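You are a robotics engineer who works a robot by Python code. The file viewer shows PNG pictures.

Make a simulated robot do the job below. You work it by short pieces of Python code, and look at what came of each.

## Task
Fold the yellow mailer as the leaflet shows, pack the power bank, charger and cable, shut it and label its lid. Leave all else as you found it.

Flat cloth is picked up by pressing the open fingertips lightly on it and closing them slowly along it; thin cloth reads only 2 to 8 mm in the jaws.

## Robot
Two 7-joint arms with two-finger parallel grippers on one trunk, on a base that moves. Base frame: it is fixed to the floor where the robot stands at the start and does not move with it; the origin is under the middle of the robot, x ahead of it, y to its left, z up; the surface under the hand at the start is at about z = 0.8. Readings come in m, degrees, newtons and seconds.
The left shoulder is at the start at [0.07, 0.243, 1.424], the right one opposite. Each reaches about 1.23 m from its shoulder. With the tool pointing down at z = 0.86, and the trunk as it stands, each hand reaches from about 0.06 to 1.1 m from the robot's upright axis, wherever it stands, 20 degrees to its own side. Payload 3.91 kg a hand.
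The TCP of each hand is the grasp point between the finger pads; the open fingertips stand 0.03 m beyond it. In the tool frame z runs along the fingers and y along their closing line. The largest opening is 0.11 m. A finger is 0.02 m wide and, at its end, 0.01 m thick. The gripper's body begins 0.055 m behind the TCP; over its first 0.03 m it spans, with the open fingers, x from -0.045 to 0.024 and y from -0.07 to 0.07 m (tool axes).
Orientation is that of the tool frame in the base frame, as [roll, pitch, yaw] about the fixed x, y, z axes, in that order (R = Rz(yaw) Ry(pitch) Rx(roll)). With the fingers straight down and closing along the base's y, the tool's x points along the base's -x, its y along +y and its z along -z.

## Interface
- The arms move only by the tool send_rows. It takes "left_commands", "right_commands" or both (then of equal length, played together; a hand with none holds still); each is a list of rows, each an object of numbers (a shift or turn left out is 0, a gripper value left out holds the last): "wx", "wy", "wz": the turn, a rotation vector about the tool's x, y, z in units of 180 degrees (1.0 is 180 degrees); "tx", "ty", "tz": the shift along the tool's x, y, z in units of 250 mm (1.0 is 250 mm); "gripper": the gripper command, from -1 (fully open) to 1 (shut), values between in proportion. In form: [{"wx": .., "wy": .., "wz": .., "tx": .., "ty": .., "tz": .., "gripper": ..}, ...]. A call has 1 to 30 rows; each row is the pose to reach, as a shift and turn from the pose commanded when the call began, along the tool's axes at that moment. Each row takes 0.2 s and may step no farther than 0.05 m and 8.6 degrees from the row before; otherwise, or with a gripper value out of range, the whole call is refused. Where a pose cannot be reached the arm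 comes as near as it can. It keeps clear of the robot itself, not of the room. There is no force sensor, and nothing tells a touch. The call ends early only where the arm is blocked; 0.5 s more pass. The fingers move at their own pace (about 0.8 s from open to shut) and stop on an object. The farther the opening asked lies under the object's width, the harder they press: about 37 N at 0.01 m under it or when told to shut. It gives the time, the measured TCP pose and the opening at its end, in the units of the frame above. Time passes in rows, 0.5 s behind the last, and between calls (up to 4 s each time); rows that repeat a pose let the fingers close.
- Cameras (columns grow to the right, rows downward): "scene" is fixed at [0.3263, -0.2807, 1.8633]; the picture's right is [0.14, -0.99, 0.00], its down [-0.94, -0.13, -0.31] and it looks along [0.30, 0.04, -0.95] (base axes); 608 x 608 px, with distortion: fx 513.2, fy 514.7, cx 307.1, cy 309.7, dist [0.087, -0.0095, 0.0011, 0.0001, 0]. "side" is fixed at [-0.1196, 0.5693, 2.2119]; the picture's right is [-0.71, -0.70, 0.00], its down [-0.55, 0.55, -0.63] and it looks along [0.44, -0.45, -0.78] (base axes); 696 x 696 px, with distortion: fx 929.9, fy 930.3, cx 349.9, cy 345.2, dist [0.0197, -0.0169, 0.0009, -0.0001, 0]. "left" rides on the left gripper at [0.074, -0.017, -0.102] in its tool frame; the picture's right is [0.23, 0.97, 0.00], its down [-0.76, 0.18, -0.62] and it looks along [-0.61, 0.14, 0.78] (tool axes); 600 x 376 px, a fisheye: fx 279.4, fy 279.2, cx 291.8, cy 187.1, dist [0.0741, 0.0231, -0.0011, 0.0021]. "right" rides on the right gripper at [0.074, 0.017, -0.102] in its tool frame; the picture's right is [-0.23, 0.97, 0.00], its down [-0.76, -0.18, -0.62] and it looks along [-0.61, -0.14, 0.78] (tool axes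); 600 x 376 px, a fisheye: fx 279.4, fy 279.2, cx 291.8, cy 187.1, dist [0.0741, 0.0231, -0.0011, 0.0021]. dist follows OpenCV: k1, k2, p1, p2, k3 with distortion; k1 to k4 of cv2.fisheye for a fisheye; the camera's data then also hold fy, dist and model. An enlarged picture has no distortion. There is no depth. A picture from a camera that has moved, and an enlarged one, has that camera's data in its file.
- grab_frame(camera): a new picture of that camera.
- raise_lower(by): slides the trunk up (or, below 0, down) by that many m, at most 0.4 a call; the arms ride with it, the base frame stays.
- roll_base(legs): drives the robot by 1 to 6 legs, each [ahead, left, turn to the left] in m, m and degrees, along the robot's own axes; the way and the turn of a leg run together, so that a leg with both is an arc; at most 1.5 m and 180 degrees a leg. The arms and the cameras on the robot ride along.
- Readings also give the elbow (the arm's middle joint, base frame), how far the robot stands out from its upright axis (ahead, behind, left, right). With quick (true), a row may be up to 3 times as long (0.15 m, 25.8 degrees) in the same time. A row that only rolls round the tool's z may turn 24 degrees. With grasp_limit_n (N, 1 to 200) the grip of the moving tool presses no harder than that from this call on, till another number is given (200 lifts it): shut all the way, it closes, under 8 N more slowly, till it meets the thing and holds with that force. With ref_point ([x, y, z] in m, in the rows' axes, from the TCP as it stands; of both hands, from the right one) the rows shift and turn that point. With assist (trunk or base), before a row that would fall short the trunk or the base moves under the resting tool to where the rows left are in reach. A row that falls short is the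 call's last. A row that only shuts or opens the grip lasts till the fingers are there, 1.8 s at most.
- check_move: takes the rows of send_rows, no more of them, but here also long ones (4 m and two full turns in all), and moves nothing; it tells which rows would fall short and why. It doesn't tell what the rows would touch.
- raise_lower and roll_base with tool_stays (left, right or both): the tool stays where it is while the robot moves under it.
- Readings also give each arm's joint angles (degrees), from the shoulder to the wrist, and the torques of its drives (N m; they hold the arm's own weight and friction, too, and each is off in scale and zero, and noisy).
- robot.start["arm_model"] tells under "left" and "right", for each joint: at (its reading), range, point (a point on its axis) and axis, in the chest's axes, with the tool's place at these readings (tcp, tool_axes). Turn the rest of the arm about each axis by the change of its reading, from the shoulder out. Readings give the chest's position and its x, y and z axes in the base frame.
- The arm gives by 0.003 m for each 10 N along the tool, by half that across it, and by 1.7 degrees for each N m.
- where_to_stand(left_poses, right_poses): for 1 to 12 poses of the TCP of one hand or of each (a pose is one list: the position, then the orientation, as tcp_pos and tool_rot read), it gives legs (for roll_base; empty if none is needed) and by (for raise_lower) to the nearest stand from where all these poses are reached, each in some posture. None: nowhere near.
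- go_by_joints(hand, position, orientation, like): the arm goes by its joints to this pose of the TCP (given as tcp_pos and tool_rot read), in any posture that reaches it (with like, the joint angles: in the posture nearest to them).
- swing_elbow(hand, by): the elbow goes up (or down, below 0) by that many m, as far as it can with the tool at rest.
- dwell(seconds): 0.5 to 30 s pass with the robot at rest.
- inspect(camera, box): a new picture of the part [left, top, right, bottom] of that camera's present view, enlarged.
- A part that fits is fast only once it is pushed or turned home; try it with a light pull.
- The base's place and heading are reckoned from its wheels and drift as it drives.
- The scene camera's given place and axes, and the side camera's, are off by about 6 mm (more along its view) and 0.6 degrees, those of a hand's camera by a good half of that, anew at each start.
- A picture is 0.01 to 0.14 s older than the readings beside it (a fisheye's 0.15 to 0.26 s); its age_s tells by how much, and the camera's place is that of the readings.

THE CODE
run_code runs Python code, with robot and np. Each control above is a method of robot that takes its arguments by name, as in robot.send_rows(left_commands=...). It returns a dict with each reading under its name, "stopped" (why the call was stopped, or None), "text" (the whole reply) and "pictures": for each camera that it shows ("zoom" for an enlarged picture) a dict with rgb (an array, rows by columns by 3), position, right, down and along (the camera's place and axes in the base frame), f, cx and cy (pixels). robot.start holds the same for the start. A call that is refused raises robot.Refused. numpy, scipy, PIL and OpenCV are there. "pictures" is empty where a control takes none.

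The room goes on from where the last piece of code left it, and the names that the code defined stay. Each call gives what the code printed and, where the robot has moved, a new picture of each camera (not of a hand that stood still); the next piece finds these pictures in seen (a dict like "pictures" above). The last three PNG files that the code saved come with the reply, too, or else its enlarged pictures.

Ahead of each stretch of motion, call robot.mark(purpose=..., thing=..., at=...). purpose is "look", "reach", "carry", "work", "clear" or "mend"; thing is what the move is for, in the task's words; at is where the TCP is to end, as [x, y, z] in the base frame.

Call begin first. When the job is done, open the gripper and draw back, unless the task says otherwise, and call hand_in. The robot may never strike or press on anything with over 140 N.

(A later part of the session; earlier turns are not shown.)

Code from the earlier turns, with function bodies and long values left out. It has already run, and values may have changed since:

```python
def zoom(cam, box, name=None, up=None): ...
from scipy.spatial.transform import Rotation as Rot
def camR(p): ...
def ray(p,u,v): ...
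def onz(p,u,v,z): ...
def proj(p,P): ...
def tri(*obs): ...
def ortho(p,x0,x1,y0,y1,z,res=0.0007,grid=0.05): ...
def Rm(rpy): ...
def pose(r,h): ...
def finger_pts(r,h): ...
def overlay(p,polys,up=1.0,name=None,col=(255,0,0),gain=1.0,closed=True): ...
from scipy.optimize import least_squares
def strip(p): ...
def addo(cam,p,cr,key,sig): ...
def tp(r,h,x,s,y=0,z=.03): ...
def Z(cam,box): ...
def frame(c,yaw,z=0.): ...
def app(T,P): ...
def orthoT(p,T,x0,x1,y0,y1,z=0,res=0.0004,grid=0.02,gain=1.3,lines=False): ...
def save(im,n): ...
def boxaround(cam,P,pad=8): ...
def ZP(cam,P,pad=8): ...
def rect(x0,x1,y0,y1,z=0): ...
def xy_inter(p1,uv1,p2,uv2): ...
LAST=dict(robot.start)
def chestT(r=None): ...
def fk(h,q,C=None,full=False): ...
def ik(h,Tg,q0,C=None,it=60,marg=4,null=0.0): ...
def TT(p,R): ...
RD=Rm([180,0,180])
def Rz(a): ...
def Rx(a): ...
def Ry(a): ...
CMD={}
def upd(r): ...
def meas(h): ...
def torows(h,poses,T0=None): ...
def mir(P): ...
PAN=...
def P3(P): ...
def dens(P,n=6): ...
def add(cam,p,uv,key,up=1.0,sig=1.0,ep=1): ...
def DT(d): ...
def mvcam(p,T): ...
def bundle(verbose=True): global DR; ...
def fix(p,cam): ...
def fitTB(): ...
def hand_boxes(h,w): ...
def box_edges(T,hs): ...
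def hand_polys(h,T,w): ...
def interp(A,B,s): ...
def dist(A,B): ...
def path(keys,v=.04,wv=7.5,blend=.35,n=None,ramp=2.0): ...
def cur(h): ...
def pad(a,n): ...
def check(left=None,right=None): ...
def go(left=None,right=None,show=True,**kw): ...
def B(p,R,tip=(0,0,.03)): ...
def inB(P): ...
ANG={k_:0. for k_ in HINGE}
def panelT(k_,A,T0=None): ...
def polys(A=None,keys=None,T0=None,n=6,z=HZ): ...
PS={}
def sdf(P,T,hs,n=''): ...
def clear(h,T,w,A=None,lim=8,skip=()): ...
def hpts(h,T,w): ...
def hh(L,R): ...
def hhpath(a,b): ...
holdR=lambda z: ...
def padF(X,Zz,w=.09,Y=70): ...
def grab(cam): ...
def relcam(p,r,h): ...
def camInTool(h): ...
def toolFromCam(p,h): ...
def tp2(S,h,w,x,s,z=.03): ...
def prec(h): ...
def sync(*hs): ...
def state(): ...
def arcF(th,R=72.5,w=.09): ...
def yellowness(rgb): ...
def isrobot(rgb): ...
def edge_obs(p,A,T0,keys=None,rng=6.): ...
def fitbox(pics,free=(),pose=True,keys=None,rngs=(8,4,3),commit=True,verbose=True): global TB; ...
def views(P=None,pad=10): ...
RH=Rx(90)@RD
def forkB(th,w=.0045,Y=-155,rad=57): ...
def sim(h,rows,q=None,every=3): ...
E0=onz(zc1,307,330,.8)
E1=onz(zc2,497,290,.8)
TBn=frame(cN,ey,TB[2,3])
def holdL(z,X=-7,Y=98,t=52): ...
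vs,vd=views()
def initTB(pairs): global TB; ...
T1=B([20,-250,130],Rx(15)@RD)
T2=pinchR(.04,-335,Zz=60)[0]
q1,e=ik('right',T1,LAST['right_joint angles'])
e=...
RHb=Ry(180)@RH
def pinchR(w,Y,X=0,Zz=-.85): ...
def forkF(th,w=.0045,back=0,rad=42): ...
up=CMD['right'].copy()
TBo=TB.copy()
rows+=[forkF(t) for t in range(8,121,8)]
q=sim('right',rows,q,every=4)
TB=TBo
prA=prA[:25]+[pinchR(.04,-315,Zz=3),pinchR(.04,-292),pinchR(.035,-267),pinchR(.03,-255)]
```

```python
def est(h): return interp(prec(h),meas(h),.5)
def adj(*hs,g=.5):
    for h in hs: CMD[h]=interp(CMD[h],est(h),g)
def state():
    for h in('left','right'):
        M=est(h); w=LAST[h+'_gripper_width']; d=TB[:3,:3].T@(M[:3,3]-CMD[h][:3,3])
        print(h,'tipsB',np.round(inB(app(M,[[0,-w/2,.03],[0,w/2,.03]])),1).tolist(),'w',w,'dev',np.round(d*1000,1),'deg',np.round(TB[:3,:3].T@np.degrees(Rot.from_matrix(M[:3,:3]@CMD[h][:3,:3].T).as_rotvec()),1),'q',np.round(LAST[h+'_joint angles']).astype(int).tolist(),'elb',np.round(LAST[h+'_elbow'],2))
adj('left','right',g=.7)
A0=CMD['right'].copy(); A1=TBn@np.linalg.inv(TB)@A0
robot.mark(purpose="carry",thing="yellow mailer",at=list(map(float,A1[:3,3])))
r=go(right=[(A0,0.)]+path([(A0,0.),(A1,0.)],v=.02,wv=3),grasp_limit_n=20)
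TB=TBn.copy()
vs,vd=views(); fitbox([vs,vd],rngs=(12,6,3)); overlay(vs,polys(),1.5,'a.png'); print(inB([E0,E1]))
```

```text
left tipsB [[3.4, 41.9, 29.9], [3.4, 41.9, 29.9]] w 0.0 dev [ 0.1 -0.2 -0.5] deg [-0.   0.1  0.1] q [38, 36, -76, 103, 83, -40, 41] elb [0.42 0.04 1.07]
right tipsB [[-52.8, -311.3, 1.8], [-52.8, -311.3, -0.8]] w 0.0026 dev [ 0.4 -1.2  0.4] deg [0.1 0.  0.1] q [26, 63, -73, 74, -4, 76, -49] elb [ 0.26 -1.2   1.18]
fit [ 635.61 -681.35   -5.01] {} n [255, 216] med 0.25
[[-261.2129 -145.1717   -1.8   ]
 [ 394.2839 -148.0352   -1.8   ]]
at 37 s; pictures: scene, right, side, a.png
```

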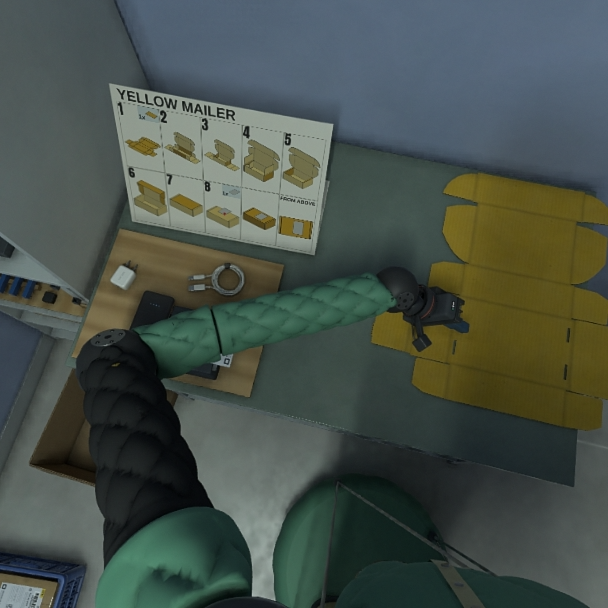

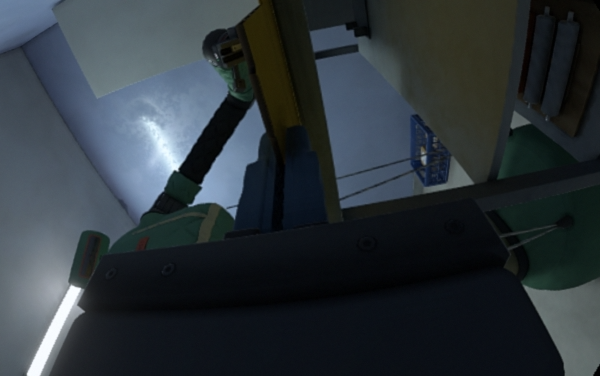

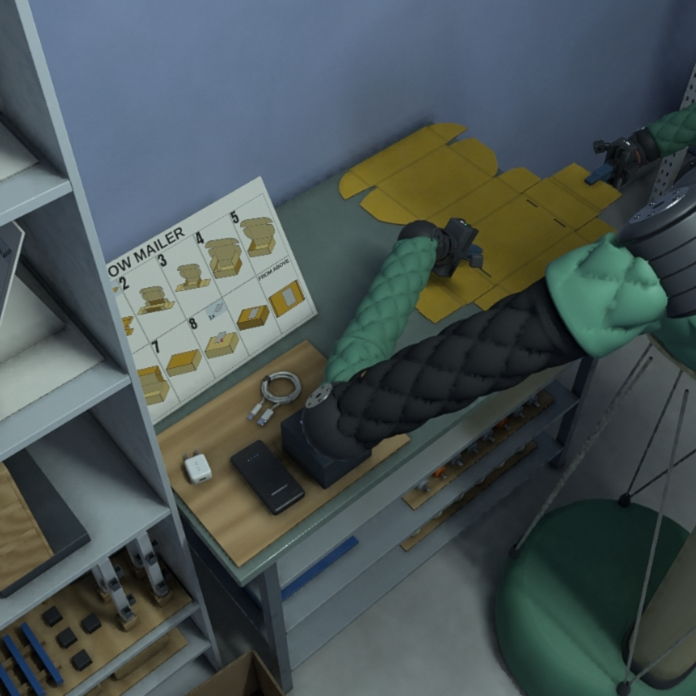

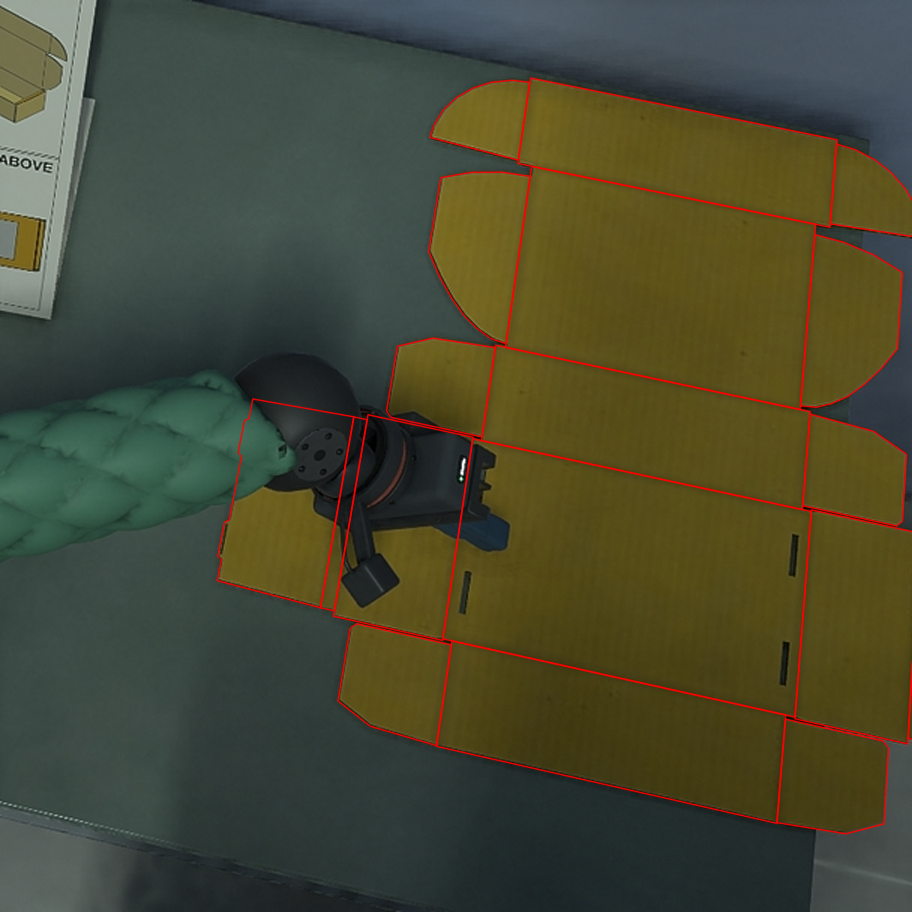

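```python
TB[2,3]=.8025; HZ=-.00125
for k_ in PS: PS[k_][:,2]=HZ
def clear(h,T,w,A=None,lim=8,skip=()):
    A=ANG if A is None else A; out=[]; HB=hand_boxes(h,w)
    for k_ in PAN:
        if k_ in skip: continue
        P=app(panelT(k_,A),PS[k_]); best=min((float(sdf(P,T@Bx,hs,n).min()*1000-1.25),n) for n,Bx,hs in HB)
        if best[0]<lim: out.append('%s/%s %.1f'%(k_,best[1],best[0]))
    return out
def forkF(th,w=.0055,back=0,rad=42):
    t=np.radians(th); R=Ry(th)@Rz(-30)@RHb
    return (B(np.array([-76.8-rad*np.cos(t),-158,-1.25+rad*np.sin(t)])-R[:,2]*back,R),w)
A0=CMD['right'].copy()
pr=[(A0,.0026),(A0,.0026),(A0,.02),(A0,.025)]+path([(A0,.025),(B([-135,-250,-1.25],Rz(-10)@RHb),.025),forkF(0,.022,35),forkF(0,.015)],v=.035)
pl=path([cur('left'),holdL(6),holdL(-4)],v=.015,n=5)
print([clear('right',*x,lim=4) for x in pr[4:]]); check(pl,pr)
robot.mark(purpose="reach",thing="front wall of the yellow mailer",at=list(map(float,pr[-1][0][:3,3])))
r=go(pl,pr)
overlay(grab('right'),polys(n=12),2,'a.png',gain=1.8);
```

```text
[[], [], [], [], [], [], [], [], [], []]
check: every row is in reach
left tipsB [[-5.6, 94.2, 6.5], [-5.6, 94.2, 6.5]] w 0.0 dev [1.4 1.3 4.1] deg [-0.3  0.  -0.1] q [37, 34, -76, 100, 84, -38, 38] elb [0.42 0.02 1.06]
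right tipsB [[-118.1, -157.1, 5.6], [-118.1, -157.0, -9.1]] w 0.0147 dev [ 0.6  1.  -0.5] deg [ 0.   0.1 -0.2] q [3, 68, -66, 101, 32, 49, -85] elb [ 0.15 -1.23  1.2 ]
at 41 s; pictures: scene, right, left, side, a.png
```

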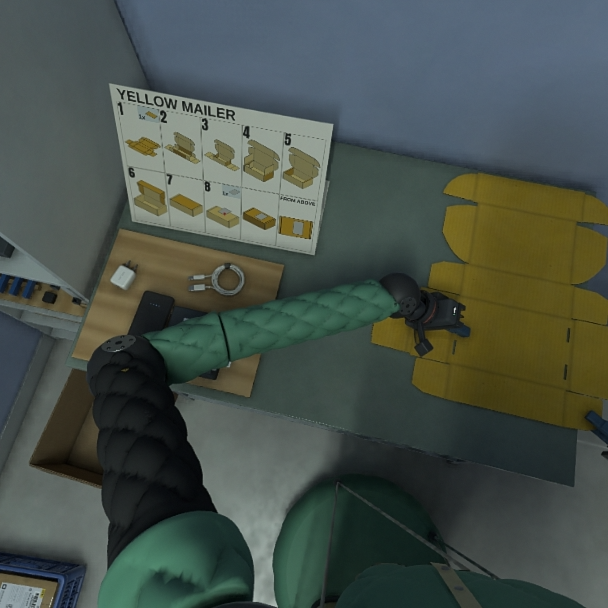

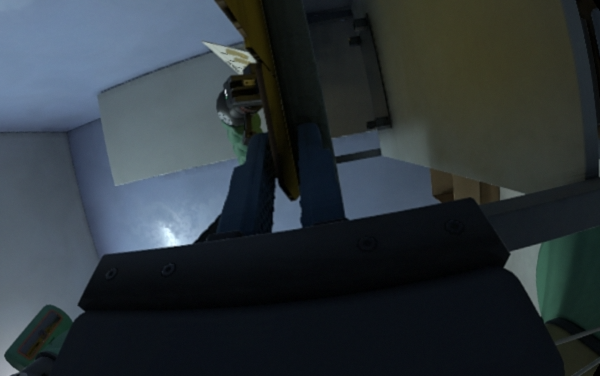

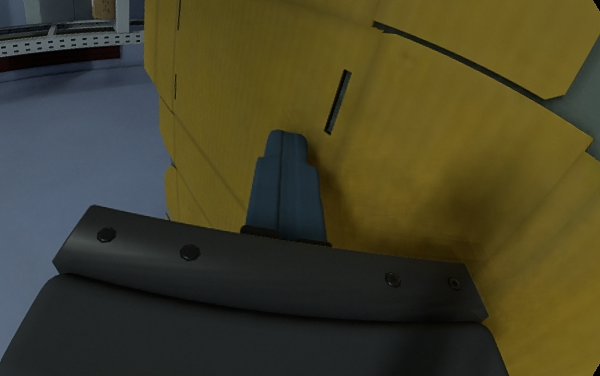

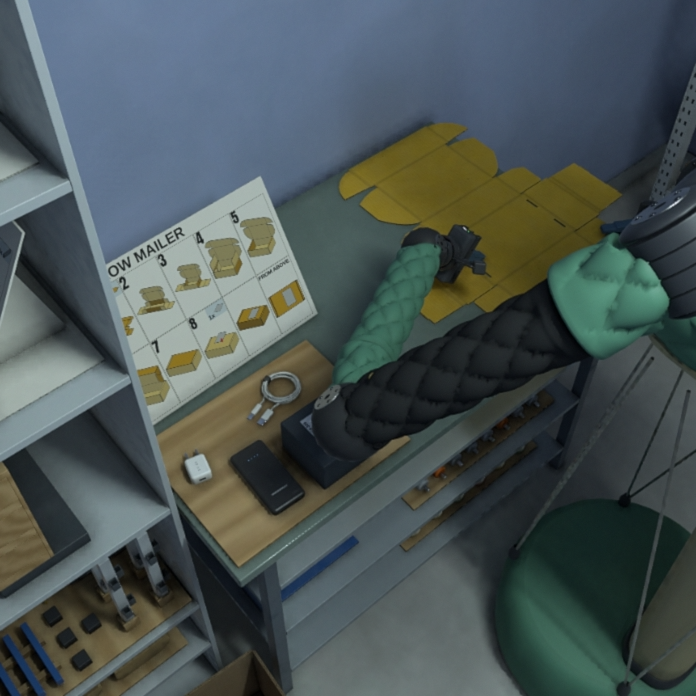

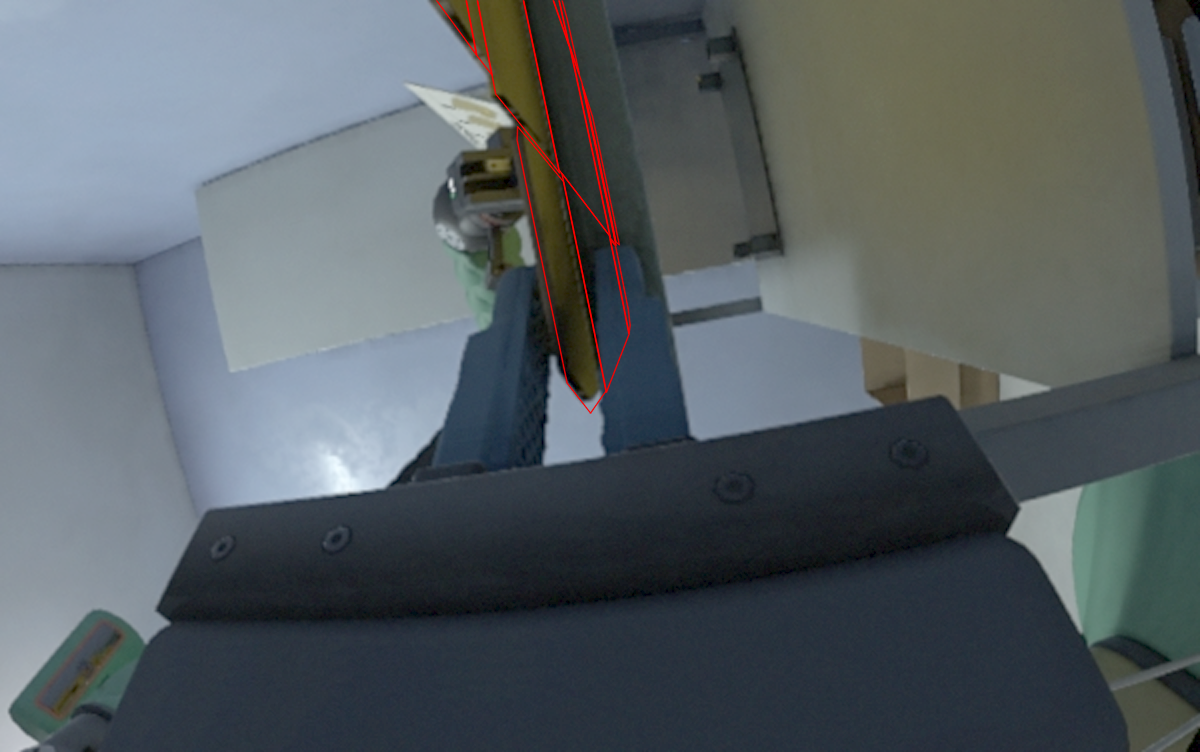

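```python
pr=[forkF(0),forkF(0)]+[forkF(t) for t in [2,7,14,22,30,38,46,54,62,70,78,86,93,100,105,108]]
check(right=pr)
robot.mark(purpose="work",thing="front wall of the yellow mailer",at=list(map(float,pr[-1][0][:3,3])))
r=go(right=pr)
ANG['front']=104
vs,vd=views(); fitbox([vs,vd],keys=['lid','flap','dustL','dustR','lockL','lockR','inL','outL','ebL','ebR','inR','outR']); 
overlay(vs,polys(),1.5,'a.png'); overlay(grab('left'),polys(n=12),2,'b.png',gain=1.5);
```

```text
check: every row is in reach
left tipsB [[-5.3, 92.8, 6.8], [-5.3, 92.8, 6.8]] w 0.0 dev [ 1.6 -0.1  4.2] deg [-0.5 -0.2  0. ] q [37, 34, -76, 101, 83, -38, 39] elb [0.42 0.02 1.05]
right tipsB [[-61.1, -160.7, 37.9], [-68.5, -160.7, 40.3]] w 0.0078 dev [-0.9 -2.7  0.5] deg [-0.1 -0.4  0.4] q [63, 72, -115, 103, -21, 43, 73] elb [ 0.3  -1.24  1.32]
fit [ 637.97 -681.64   -4.23] {} n [188, 193] med 0.27
at 45 s; pictures: scene, right, side, a.png, b.png
```

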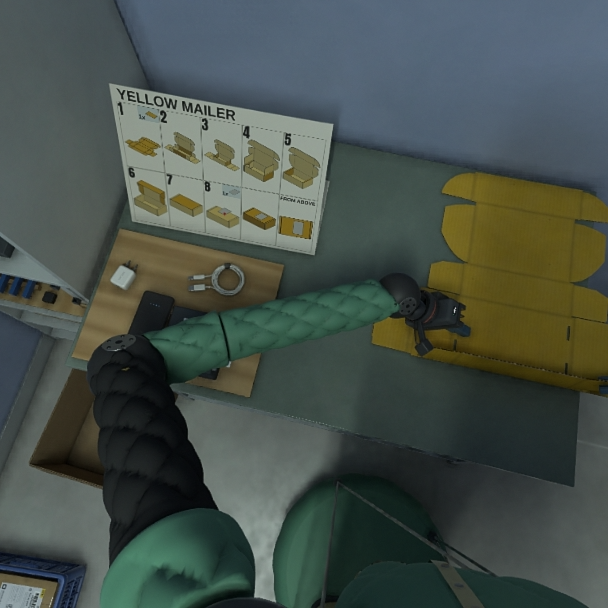

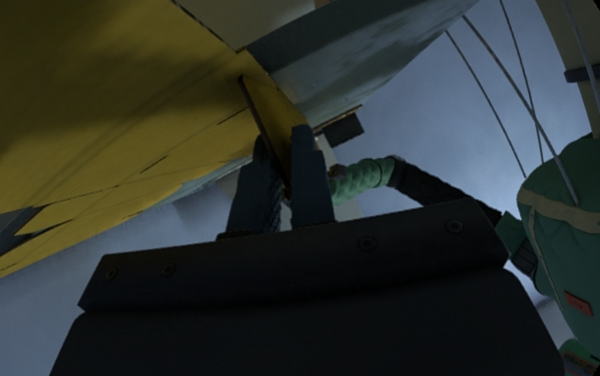

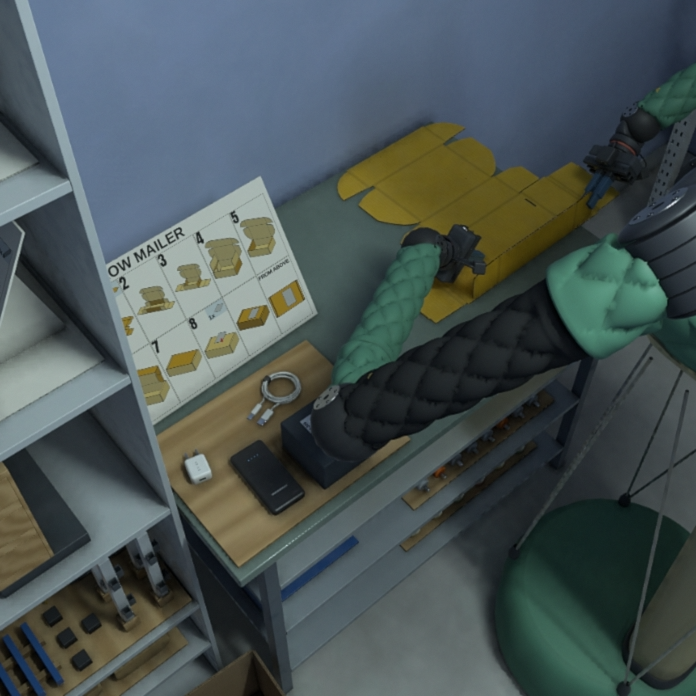

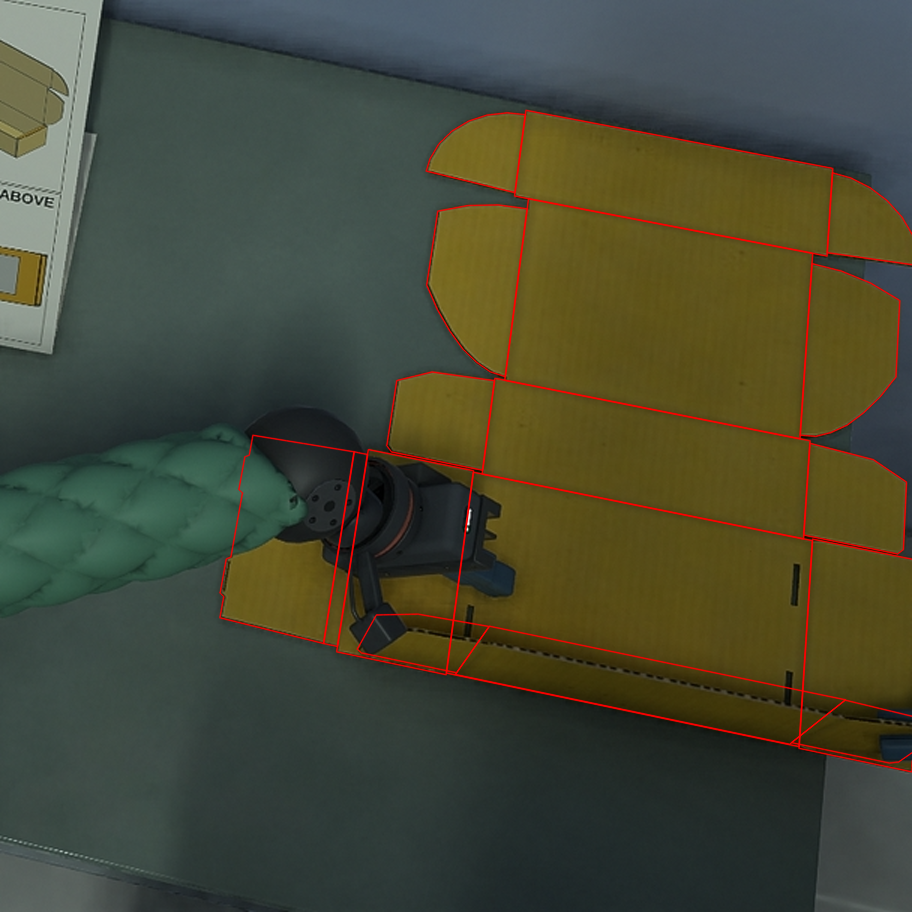

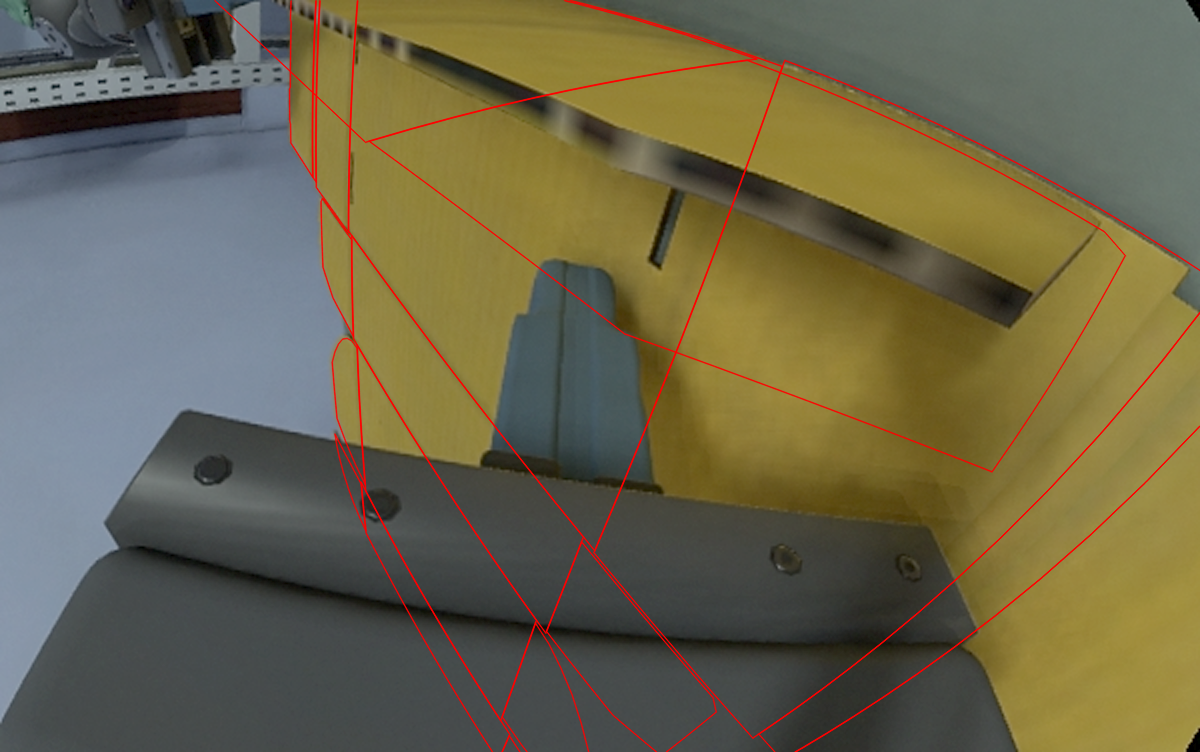

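```python
def angfit(obs,free,commit=True):
    "obs: (pic, up, panel, (X,Y) mm or ((X,Y),(X,Y)) edge, (u,v))"
    def res(x):
        A=dict(ANG,**dict(zip(free,x))); out=[]
        for p,up,k_,q,uv in obs:
            u=(np.array(uv)+.5)/up-.5; q=np.array(q,float)
            if q.ndim==1: out+=list(proj(p,app(panelT(k_,A),P3([q])+[0,0,HZ]))[0]-u)
            else:
                E=proj(p,app(panelT(k_,A),P3(q[0]+(q[1]-q[0])*np.linspace(0,1,12)[:,None])+[0,0,HZ])); j=min(np.argmin(np.linalg.norm(E-u,axis=1)),10)
                t=E[j+1]-E[j]; t/=np.linalg.norm(t); out.append(t[0]*(u-E[j])[1]-t[1]*(u-E[j])[0])
        return np.r_[out,(x-x0)*1e-3]
    x0=np.array([ANG[k_] for k_ in free],float); s=least_squares(res,x0)
    print(dict(zip(free,np.round(s.x,1).tolist())),'res',np.round(s.fun[:-len(free)],1))
    if commit: ANG.update(zip(free,s.x))
FT=((-153,118),(-153,-118))
angfit([(vs,1.5,'front',FT,(560,658)),(vs,1.5,'front',FT,(740,694))],['front'])
print(clear('left',*cur('left'),dict(ANG,front=112),20))
```

```text
{'front': 95.1} res [ 0.4 -0.4]
['base/tip+1 -4.0', 'outL/fin+1 5.7', 'topL/body 16.9', 'efL/body 16.6']
at 45 s; pictures: none, as the robot has not moved
```

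```python
TBk=TB.copy(); TB=frame([.6365,-.6815],-4.8,.8025)
pr=[forkF(113),forkF(118),forkF(121),forkF(121)]
TB=TBk
r=go(right=pr,show=False)
v1=ZP('scene',np.concatenate(polys(keys=['front','efL','efR','base'])))
print(LAST['right_gripper_width'])
TB=frame([.6365,-.6815],-4.8,.8025)
pr=[forkF(118,.012),forkF(111,.025),forkF(103,.04),forkF(96,.05),forkF(93,.05),forkF(93,.05)]
TB=TBk
robot.mark(purpose="clear",thing="front wall of the yellow mailer",at=list(map(float,pr[-1][0][:3,3])))
r=go(right=pr)
vs,vd=views(); fitbox([vs,vd],keys=['lid','flap','dustL','dustR','lockL','lockR','inL','outL','ebL','ebR','inR','outR']); 
v2=ZP('scene',np.concatenate(polys(keys=['front','efL','efR','base'])))
ANG['front']=90
overlay(v1,polys(dict(ANG,front=108)),1.5,'a.png'); overlay(v2,polys(),1.5,'b.png');
```

```text
0.0077
left tipsB [[-6.3, 93.1, 6.8], [-6.3, 93.1, 6.8]] w 0.0 dev [1.7 0.  4.3] deg [-0.5 -0.2  0. ] q [37, 34, -76, 100, 83, -38, 38] elb [0.42 0.02 1.06]
right tipsB [[-53.5, -156.6, 39.0], [-103.9, -156.3, 41.5]] w 0.0505 dev [-1.   0.8 -0.5] deg [ 0.  -0.2  0.2] q [57, 74, -110, 107, -20, 35, 57] elb [ 0.27 -1.25  1.32]
fit [ 638.83 -681.53   -3.82] {} n [186, 182] med 0.24
at 47 s; pictures: scene, right, side, a.png, b.png
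```

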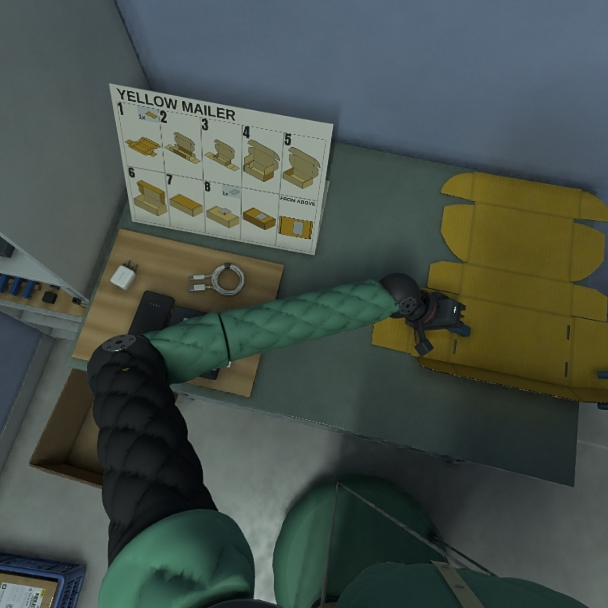

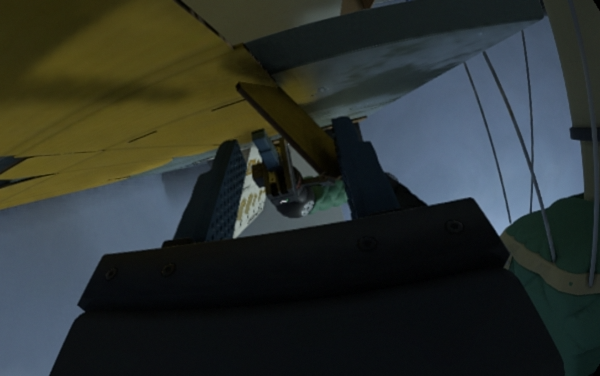

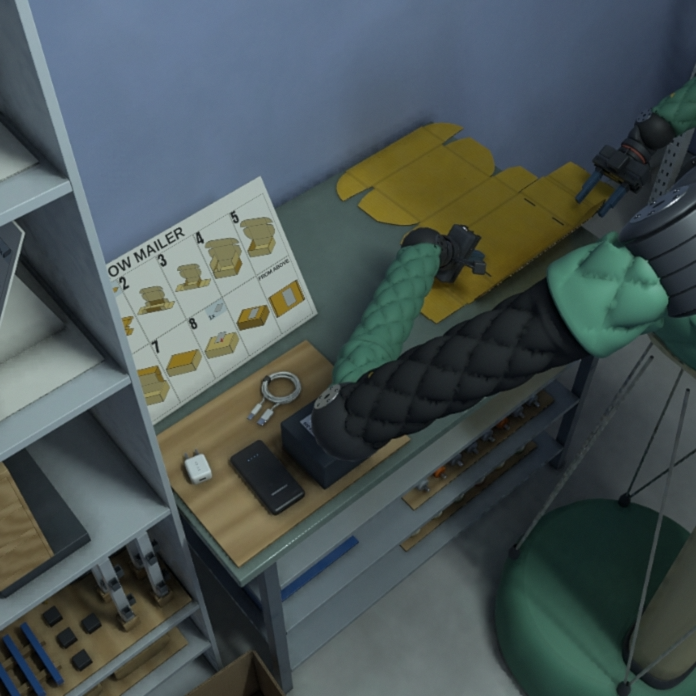

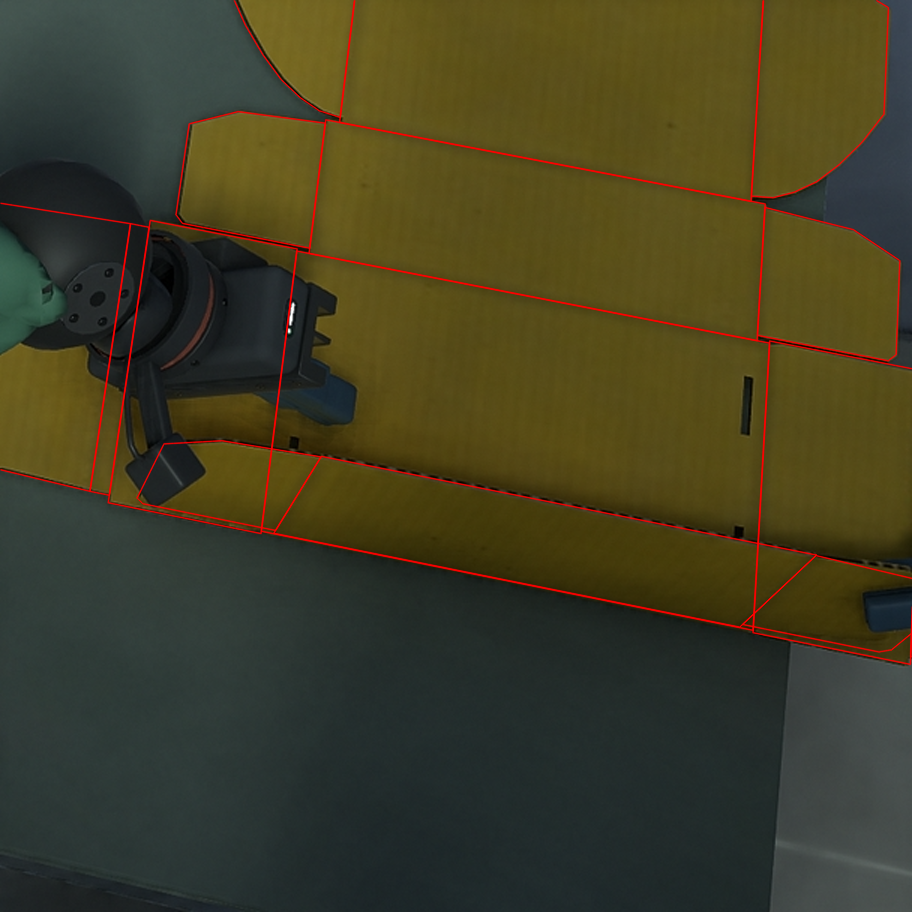

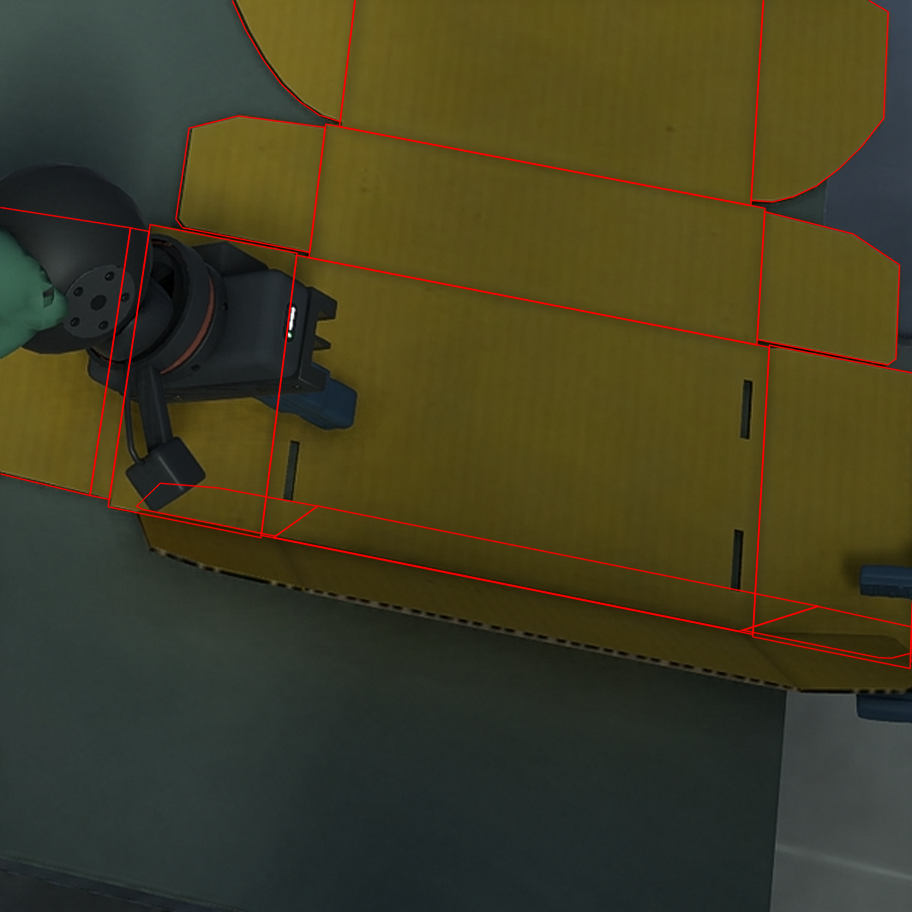

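```python
ANG['front']=60;ANG['efR']=10
angfit([(v2,1.5,'front',FT,(400,610)),(v2,1.5,'front',FT,(700,673)),(v2,1.5,'efL',(-137,190),(150,549)),(v2,1.5,'efR',((-152.5,-118),(-149.5,-165)),(850,692))],['front','efL','efR'])
print(clear('right',*cur('right'),lim=10))
overlay(grab('right'),polys(n=12,keys=['front','efR','outR']),2,'a.png',gain=1.8);
overlay(ZP('side',np.concatenate(polys(keys=['front','efL','efR','base']))),polys(),1.4,'b.png');
```

```text
{'front': 58.8, 'efL': 0.4, 'efR': 11.0} res [-0.7  0.7 -2.  -0.5 -0. ]
['efR/fin+1 -0.4']
at 47 s; pictures: a.png, b.png
```

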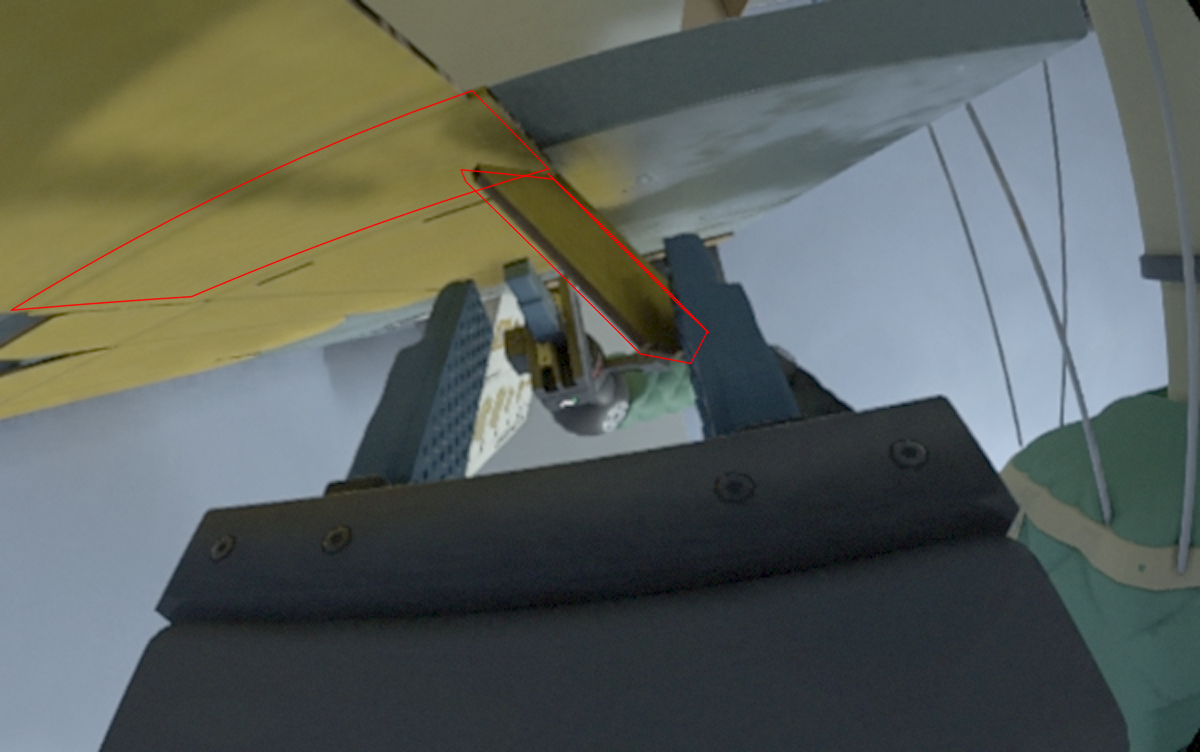

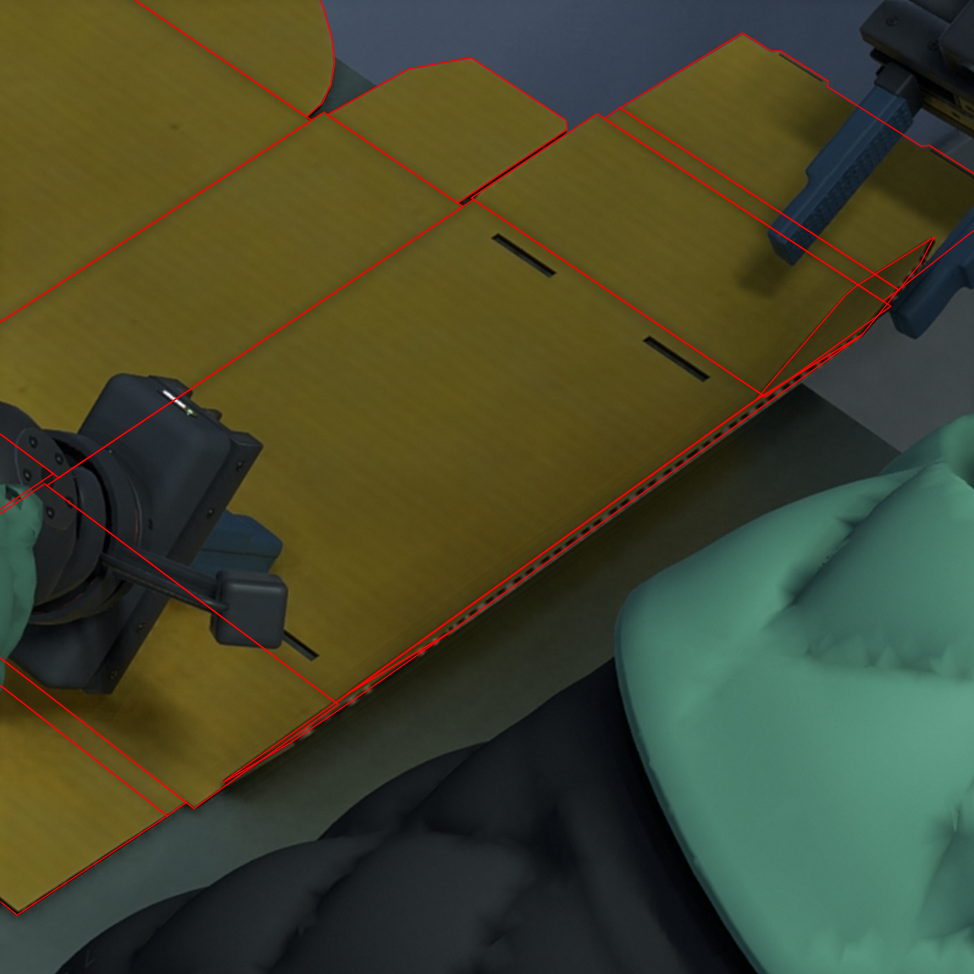

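```python
def forkF(th,w=0.,back=0,rad=46,yaw=30,Y=-156,dz=0):
    t=np.radians(th); R=Ry(th)@Rz(-yaw)@RHb
    return (B(np.array([-76.8-rad*np.cos(t),Y,-1.25+dz+rad*np.sin(t)])-R[:,2]*back,R),w)
def forkB(th,w=0.,back=0,rad=46,yaw=30,Y=-158,dz=0):
    t=np.radians(th); R=Ry(-th)@Rz(yaw)@RHb
    return (B(np.array([76.8+rad*np.cos(t),Y,-1.25+dz+rad*np.sin(t)])-R[:,2]*back,R),w)
A0=dict(ANG,efR=0,efL=0)
HL=holdL(-3,0,178)
for th in(120,143,150):
    print(th,clear('right',*forkF(th,.003),dict(A0,front=th),12,skip=('efR',)),clear('left',*HL,dict(A0,front=th),15,skip=('outL','topL','inL')))
for th in(0,60,120,143,150):
    print(th,clear('right',*forkB(th,.003),dict(A0,front=90,back=th),12,skip=('ebR',)),clear('left',*HL,dict(A0,front=90,back=th),15,skip=('outL','topL','inL')))
rows=path([cur('right'),forkF(78)])+[forkF(t) for t in range(86,146,8)]+path([forkF(143),forkF(90,.04),forkF(90,.04,60),(B([0,-250,60],Ry(30)@RHb),.03),forkB(0,.03,50),forkB(0)])+[forkB(t) for t in range(8,146,8)]
q=sim('right',rows,every=4)
```

```text
120 [] []
143 ['inR/body -1.0'] []
150 ['outR/tip-1 7.7', 'topR/body 9.0', 'inR/body -7.8'] ['efL/fin-1 9.2']
0 [] []
60 [] []
120 [] []
143 ['inR/body -1.0'] []
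150 ['outR/tip-1 7.5', 'topR/body 10.3', 'inR/body -7.9'] ['ebL/fin-1 9.2']
0 [  57.   74. -109.  105.  -19.   35.   56.] 0.0001 [ 0.2725 -1.2435  1.3171]
4 [  50.   76. -104.  108.  -14.   30.   38.] 0.0001 [ 0.2476 -1.2496  1.3152]
8 [  63.   69. -114.   99.  -21.   47.   75.] 0.0 [ 0.3173 -1.2276  1.314 ]
12 [  65.   60. -119.   86.  -14.   66.   98.] 0.0 [ 0.389  -1.1858  1.2871]
16 [  64.   66. -116.   95.  -19.   53.   83.] 0.0 [ 0.3423 -1.215   1.3051]
20 [  58.   75. -109.  105.  -20.   37.   56.] 0.0 [ 0.2659 -1.247   1.3251]
24 [  50.   76. -101.   97.   -5.   50.   21.] 0.0 [ 0.2477 -1.2497  1.3157]
28 [ 43.  69. -94.  84.   3.  68. -10.] 0.0 [ 0.2773 -1.2273  1.2633]
32 [ 45.  54. -91.  60.  -5.  92. -28.] 0.0 [ 0.3731 -1.1485  1.1821]
36 [ 50.  36. -92.  36. -16. 109. -44.] 0.0 [ 0.4761 -1.0198  1.1296]
40 [ 51.  45. -90.  55. -24.  92. -60.] 0.0 [ 0.4439 -1.0913  1.1741]
44 [ 50.  55. -85.  74. -32.  71. -81.] 0.0 [ 0.384  -1.1591  1.2136]
48 [  43.   64.  -79.   88.  -36.   50. -106.] 0.0 [ 0.3145 -1.2024  1.232 ]
52 [  26.   67.  -66.   96.  -27.   34. -144.] 0.0 [ 0.2462 -1.2186  1.2175]
55 [   2.   60.  -38.   96.  -28.   34. -171.] 0.0 [ 0.1634 -1.1915  1.1396]
at 47 s; pictures: none, as the robot has not moved
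```

```python
pl=path([cur('left'),holdL(10,-4,108),holdL(10,0,170),holdL(-3.5,0,178)],v=.03,blend=.3)
a=path([cur('right'),forkF(76,.012,dz=1,yaw=33)],n=len(pl))
print([clear('left',*x,lim=3) for x in pl]); 
robot.mark(purpose="reach",thing="front wall of the yellow mailer",at=list(map(float,a[-1][0][:3,3])))
r=go(pl,a,show=False)
pr=[forkF(76,dz=1,yaw=33)]+[forkF(t,dz=1,yaw=33) for t in [79,85,93,101,109,117,125,132,138,142,144]]
robot.mark(purpose="work",thing="front wall of the yellow mailer",at=list(map(float,pr[-1][0][:3,3])))
r=go(right=pr,grasp_limit_n=25)
ANG.update(front=143,efL=0,efR=0)
FLATK=['lid','flap','dustL','dustR','lockL','lockR','inL','outL','ebL','ebR','inR','outR']
vs,vd=views(); fitbox([vs,vd],keys=FLATK); 
v1=ZP('scene',np.concatenate(polys(keys=['front','efL','efR','base']))); overlay(v1,polys(),1.5,'a.png');
```

```text
[['base/tip+1 -0.5'], [], [], [], ['outL/tip+1 -0.1'], ['outL/tip+1 -3.5']]
left tipsB [[-0.8, 172.2, 7.2], [-0.8, 172.2, 7.2]] w 0.0 dev [-0.7 -0.5  3.9] deg [-1.1 -0.1 -0.2] q [36, 40, -74, 101, 92, -39, 29] elb [0.39 0.07 1.08]
right tipsB [[-39.2, -156.1, 30.3], [-41.5, -156.1, 33.4]] w 0.0039 dev [-0.9 -0.1  5.1] deg [ 0.4 -0.7  0.1] q [68, 60, -121, 88, -16, 67, 100] elb [ 0.4  -1.19  1.3 ]
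fit [ 640.11 -679.36   -4.23] {} n [188, 206] med 0.32
at 53 s; pictures: scene, right, left, side, a.png
```

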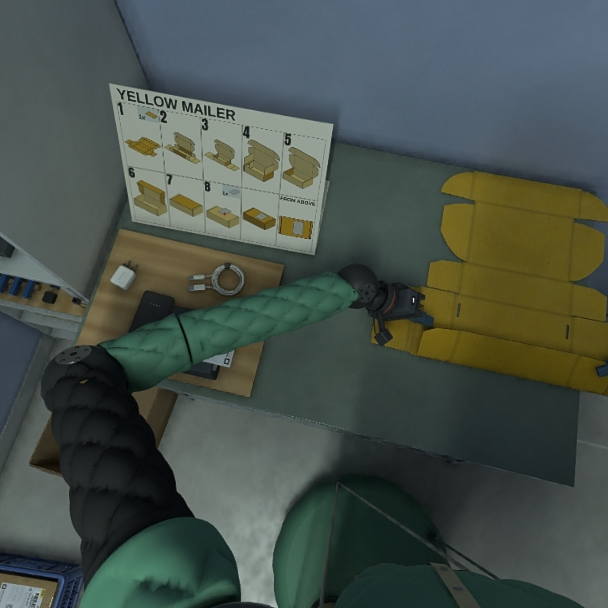

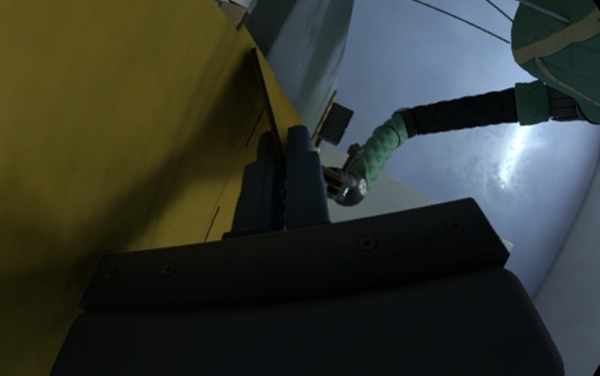

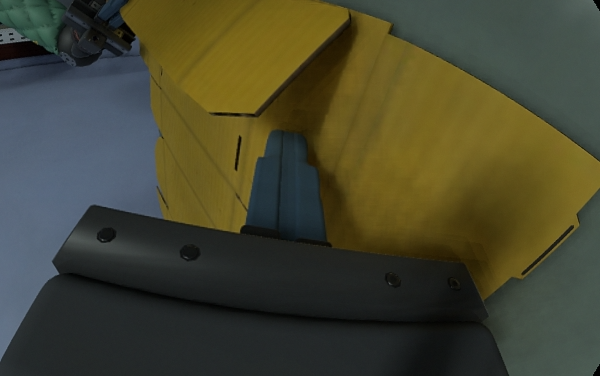

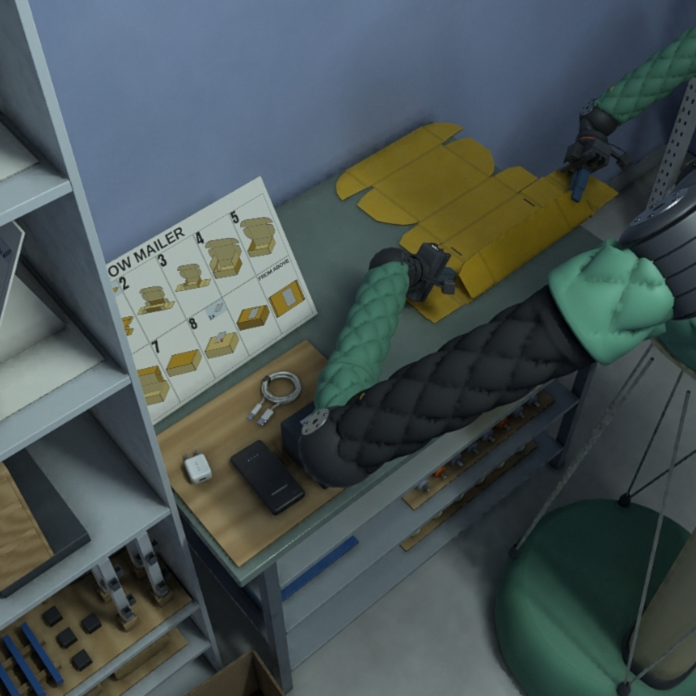

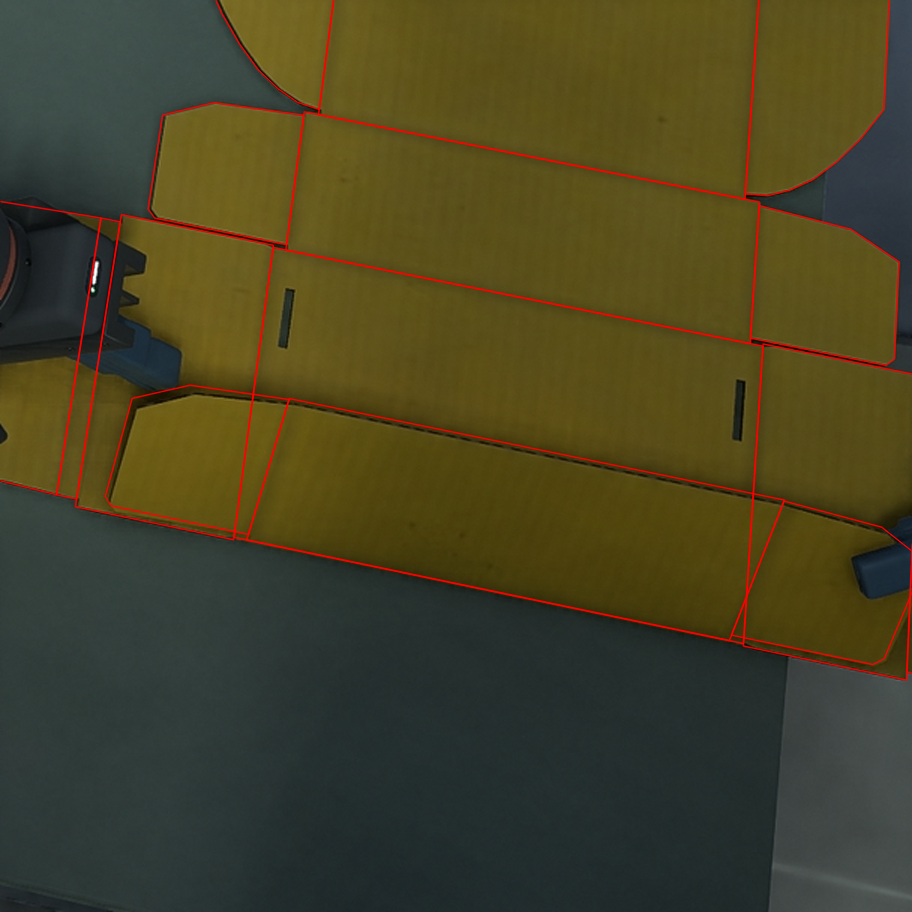

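```python
angfit([(v1,1.5,'front',FT,(400,426)),(v1,1.5,'front',FT,(700,487))],['front'])
pr=[forkF(t,w,dz=2,yaw=33) for t,w in [(141,.008),(135,.010),(127,.012),(119,.014),(111,.018),(103,.022),(96,.026),(91,.03),(89,.03)]]
robot.mark(purpose="clear",thing="front wall of the yellow mailer",at=list(map(float,pr[-1][0][:3,3])))
r=go(right=pr)
ANG['front']=88
vs,vd=views(); fitbox([vs,vd],keys=FLATK); 
v1=ZP('scene',np.concatenate(polys(keys=['front','efL','efR','base']))); overlay(v1,polys(),1.5,'a.png');
```

```text
{'front': 138.5} res [ 0.2 -0.2]
left tipsB [[-3.0, 170.2, 7.0], [-3.0, 170.2, 7.0]] w 0.0 dev [-0.6 -0.3  3.8] deg [-1.  -0.1 -0.1] q [36, 41, -74, 102, 91, -39, 30] elb [0.39 0.07 1.08]
right tipsB [[-63.0, -157.5, 46.4], [-93.1, -157.6, 45.8]] w 0.0301 dev [-0.5 -1.6 -0.7] deg [ 0.1 -0.2  0.1] q [60, 75, -112, 109, -24, 31, 58] elb [ 0.27 -1.25  1.33]
fit [ 641.68 -678.94   -3.93] {} n [191, 190] med 0.27
at 55 s; pictures: scene, right, side, a.png
```

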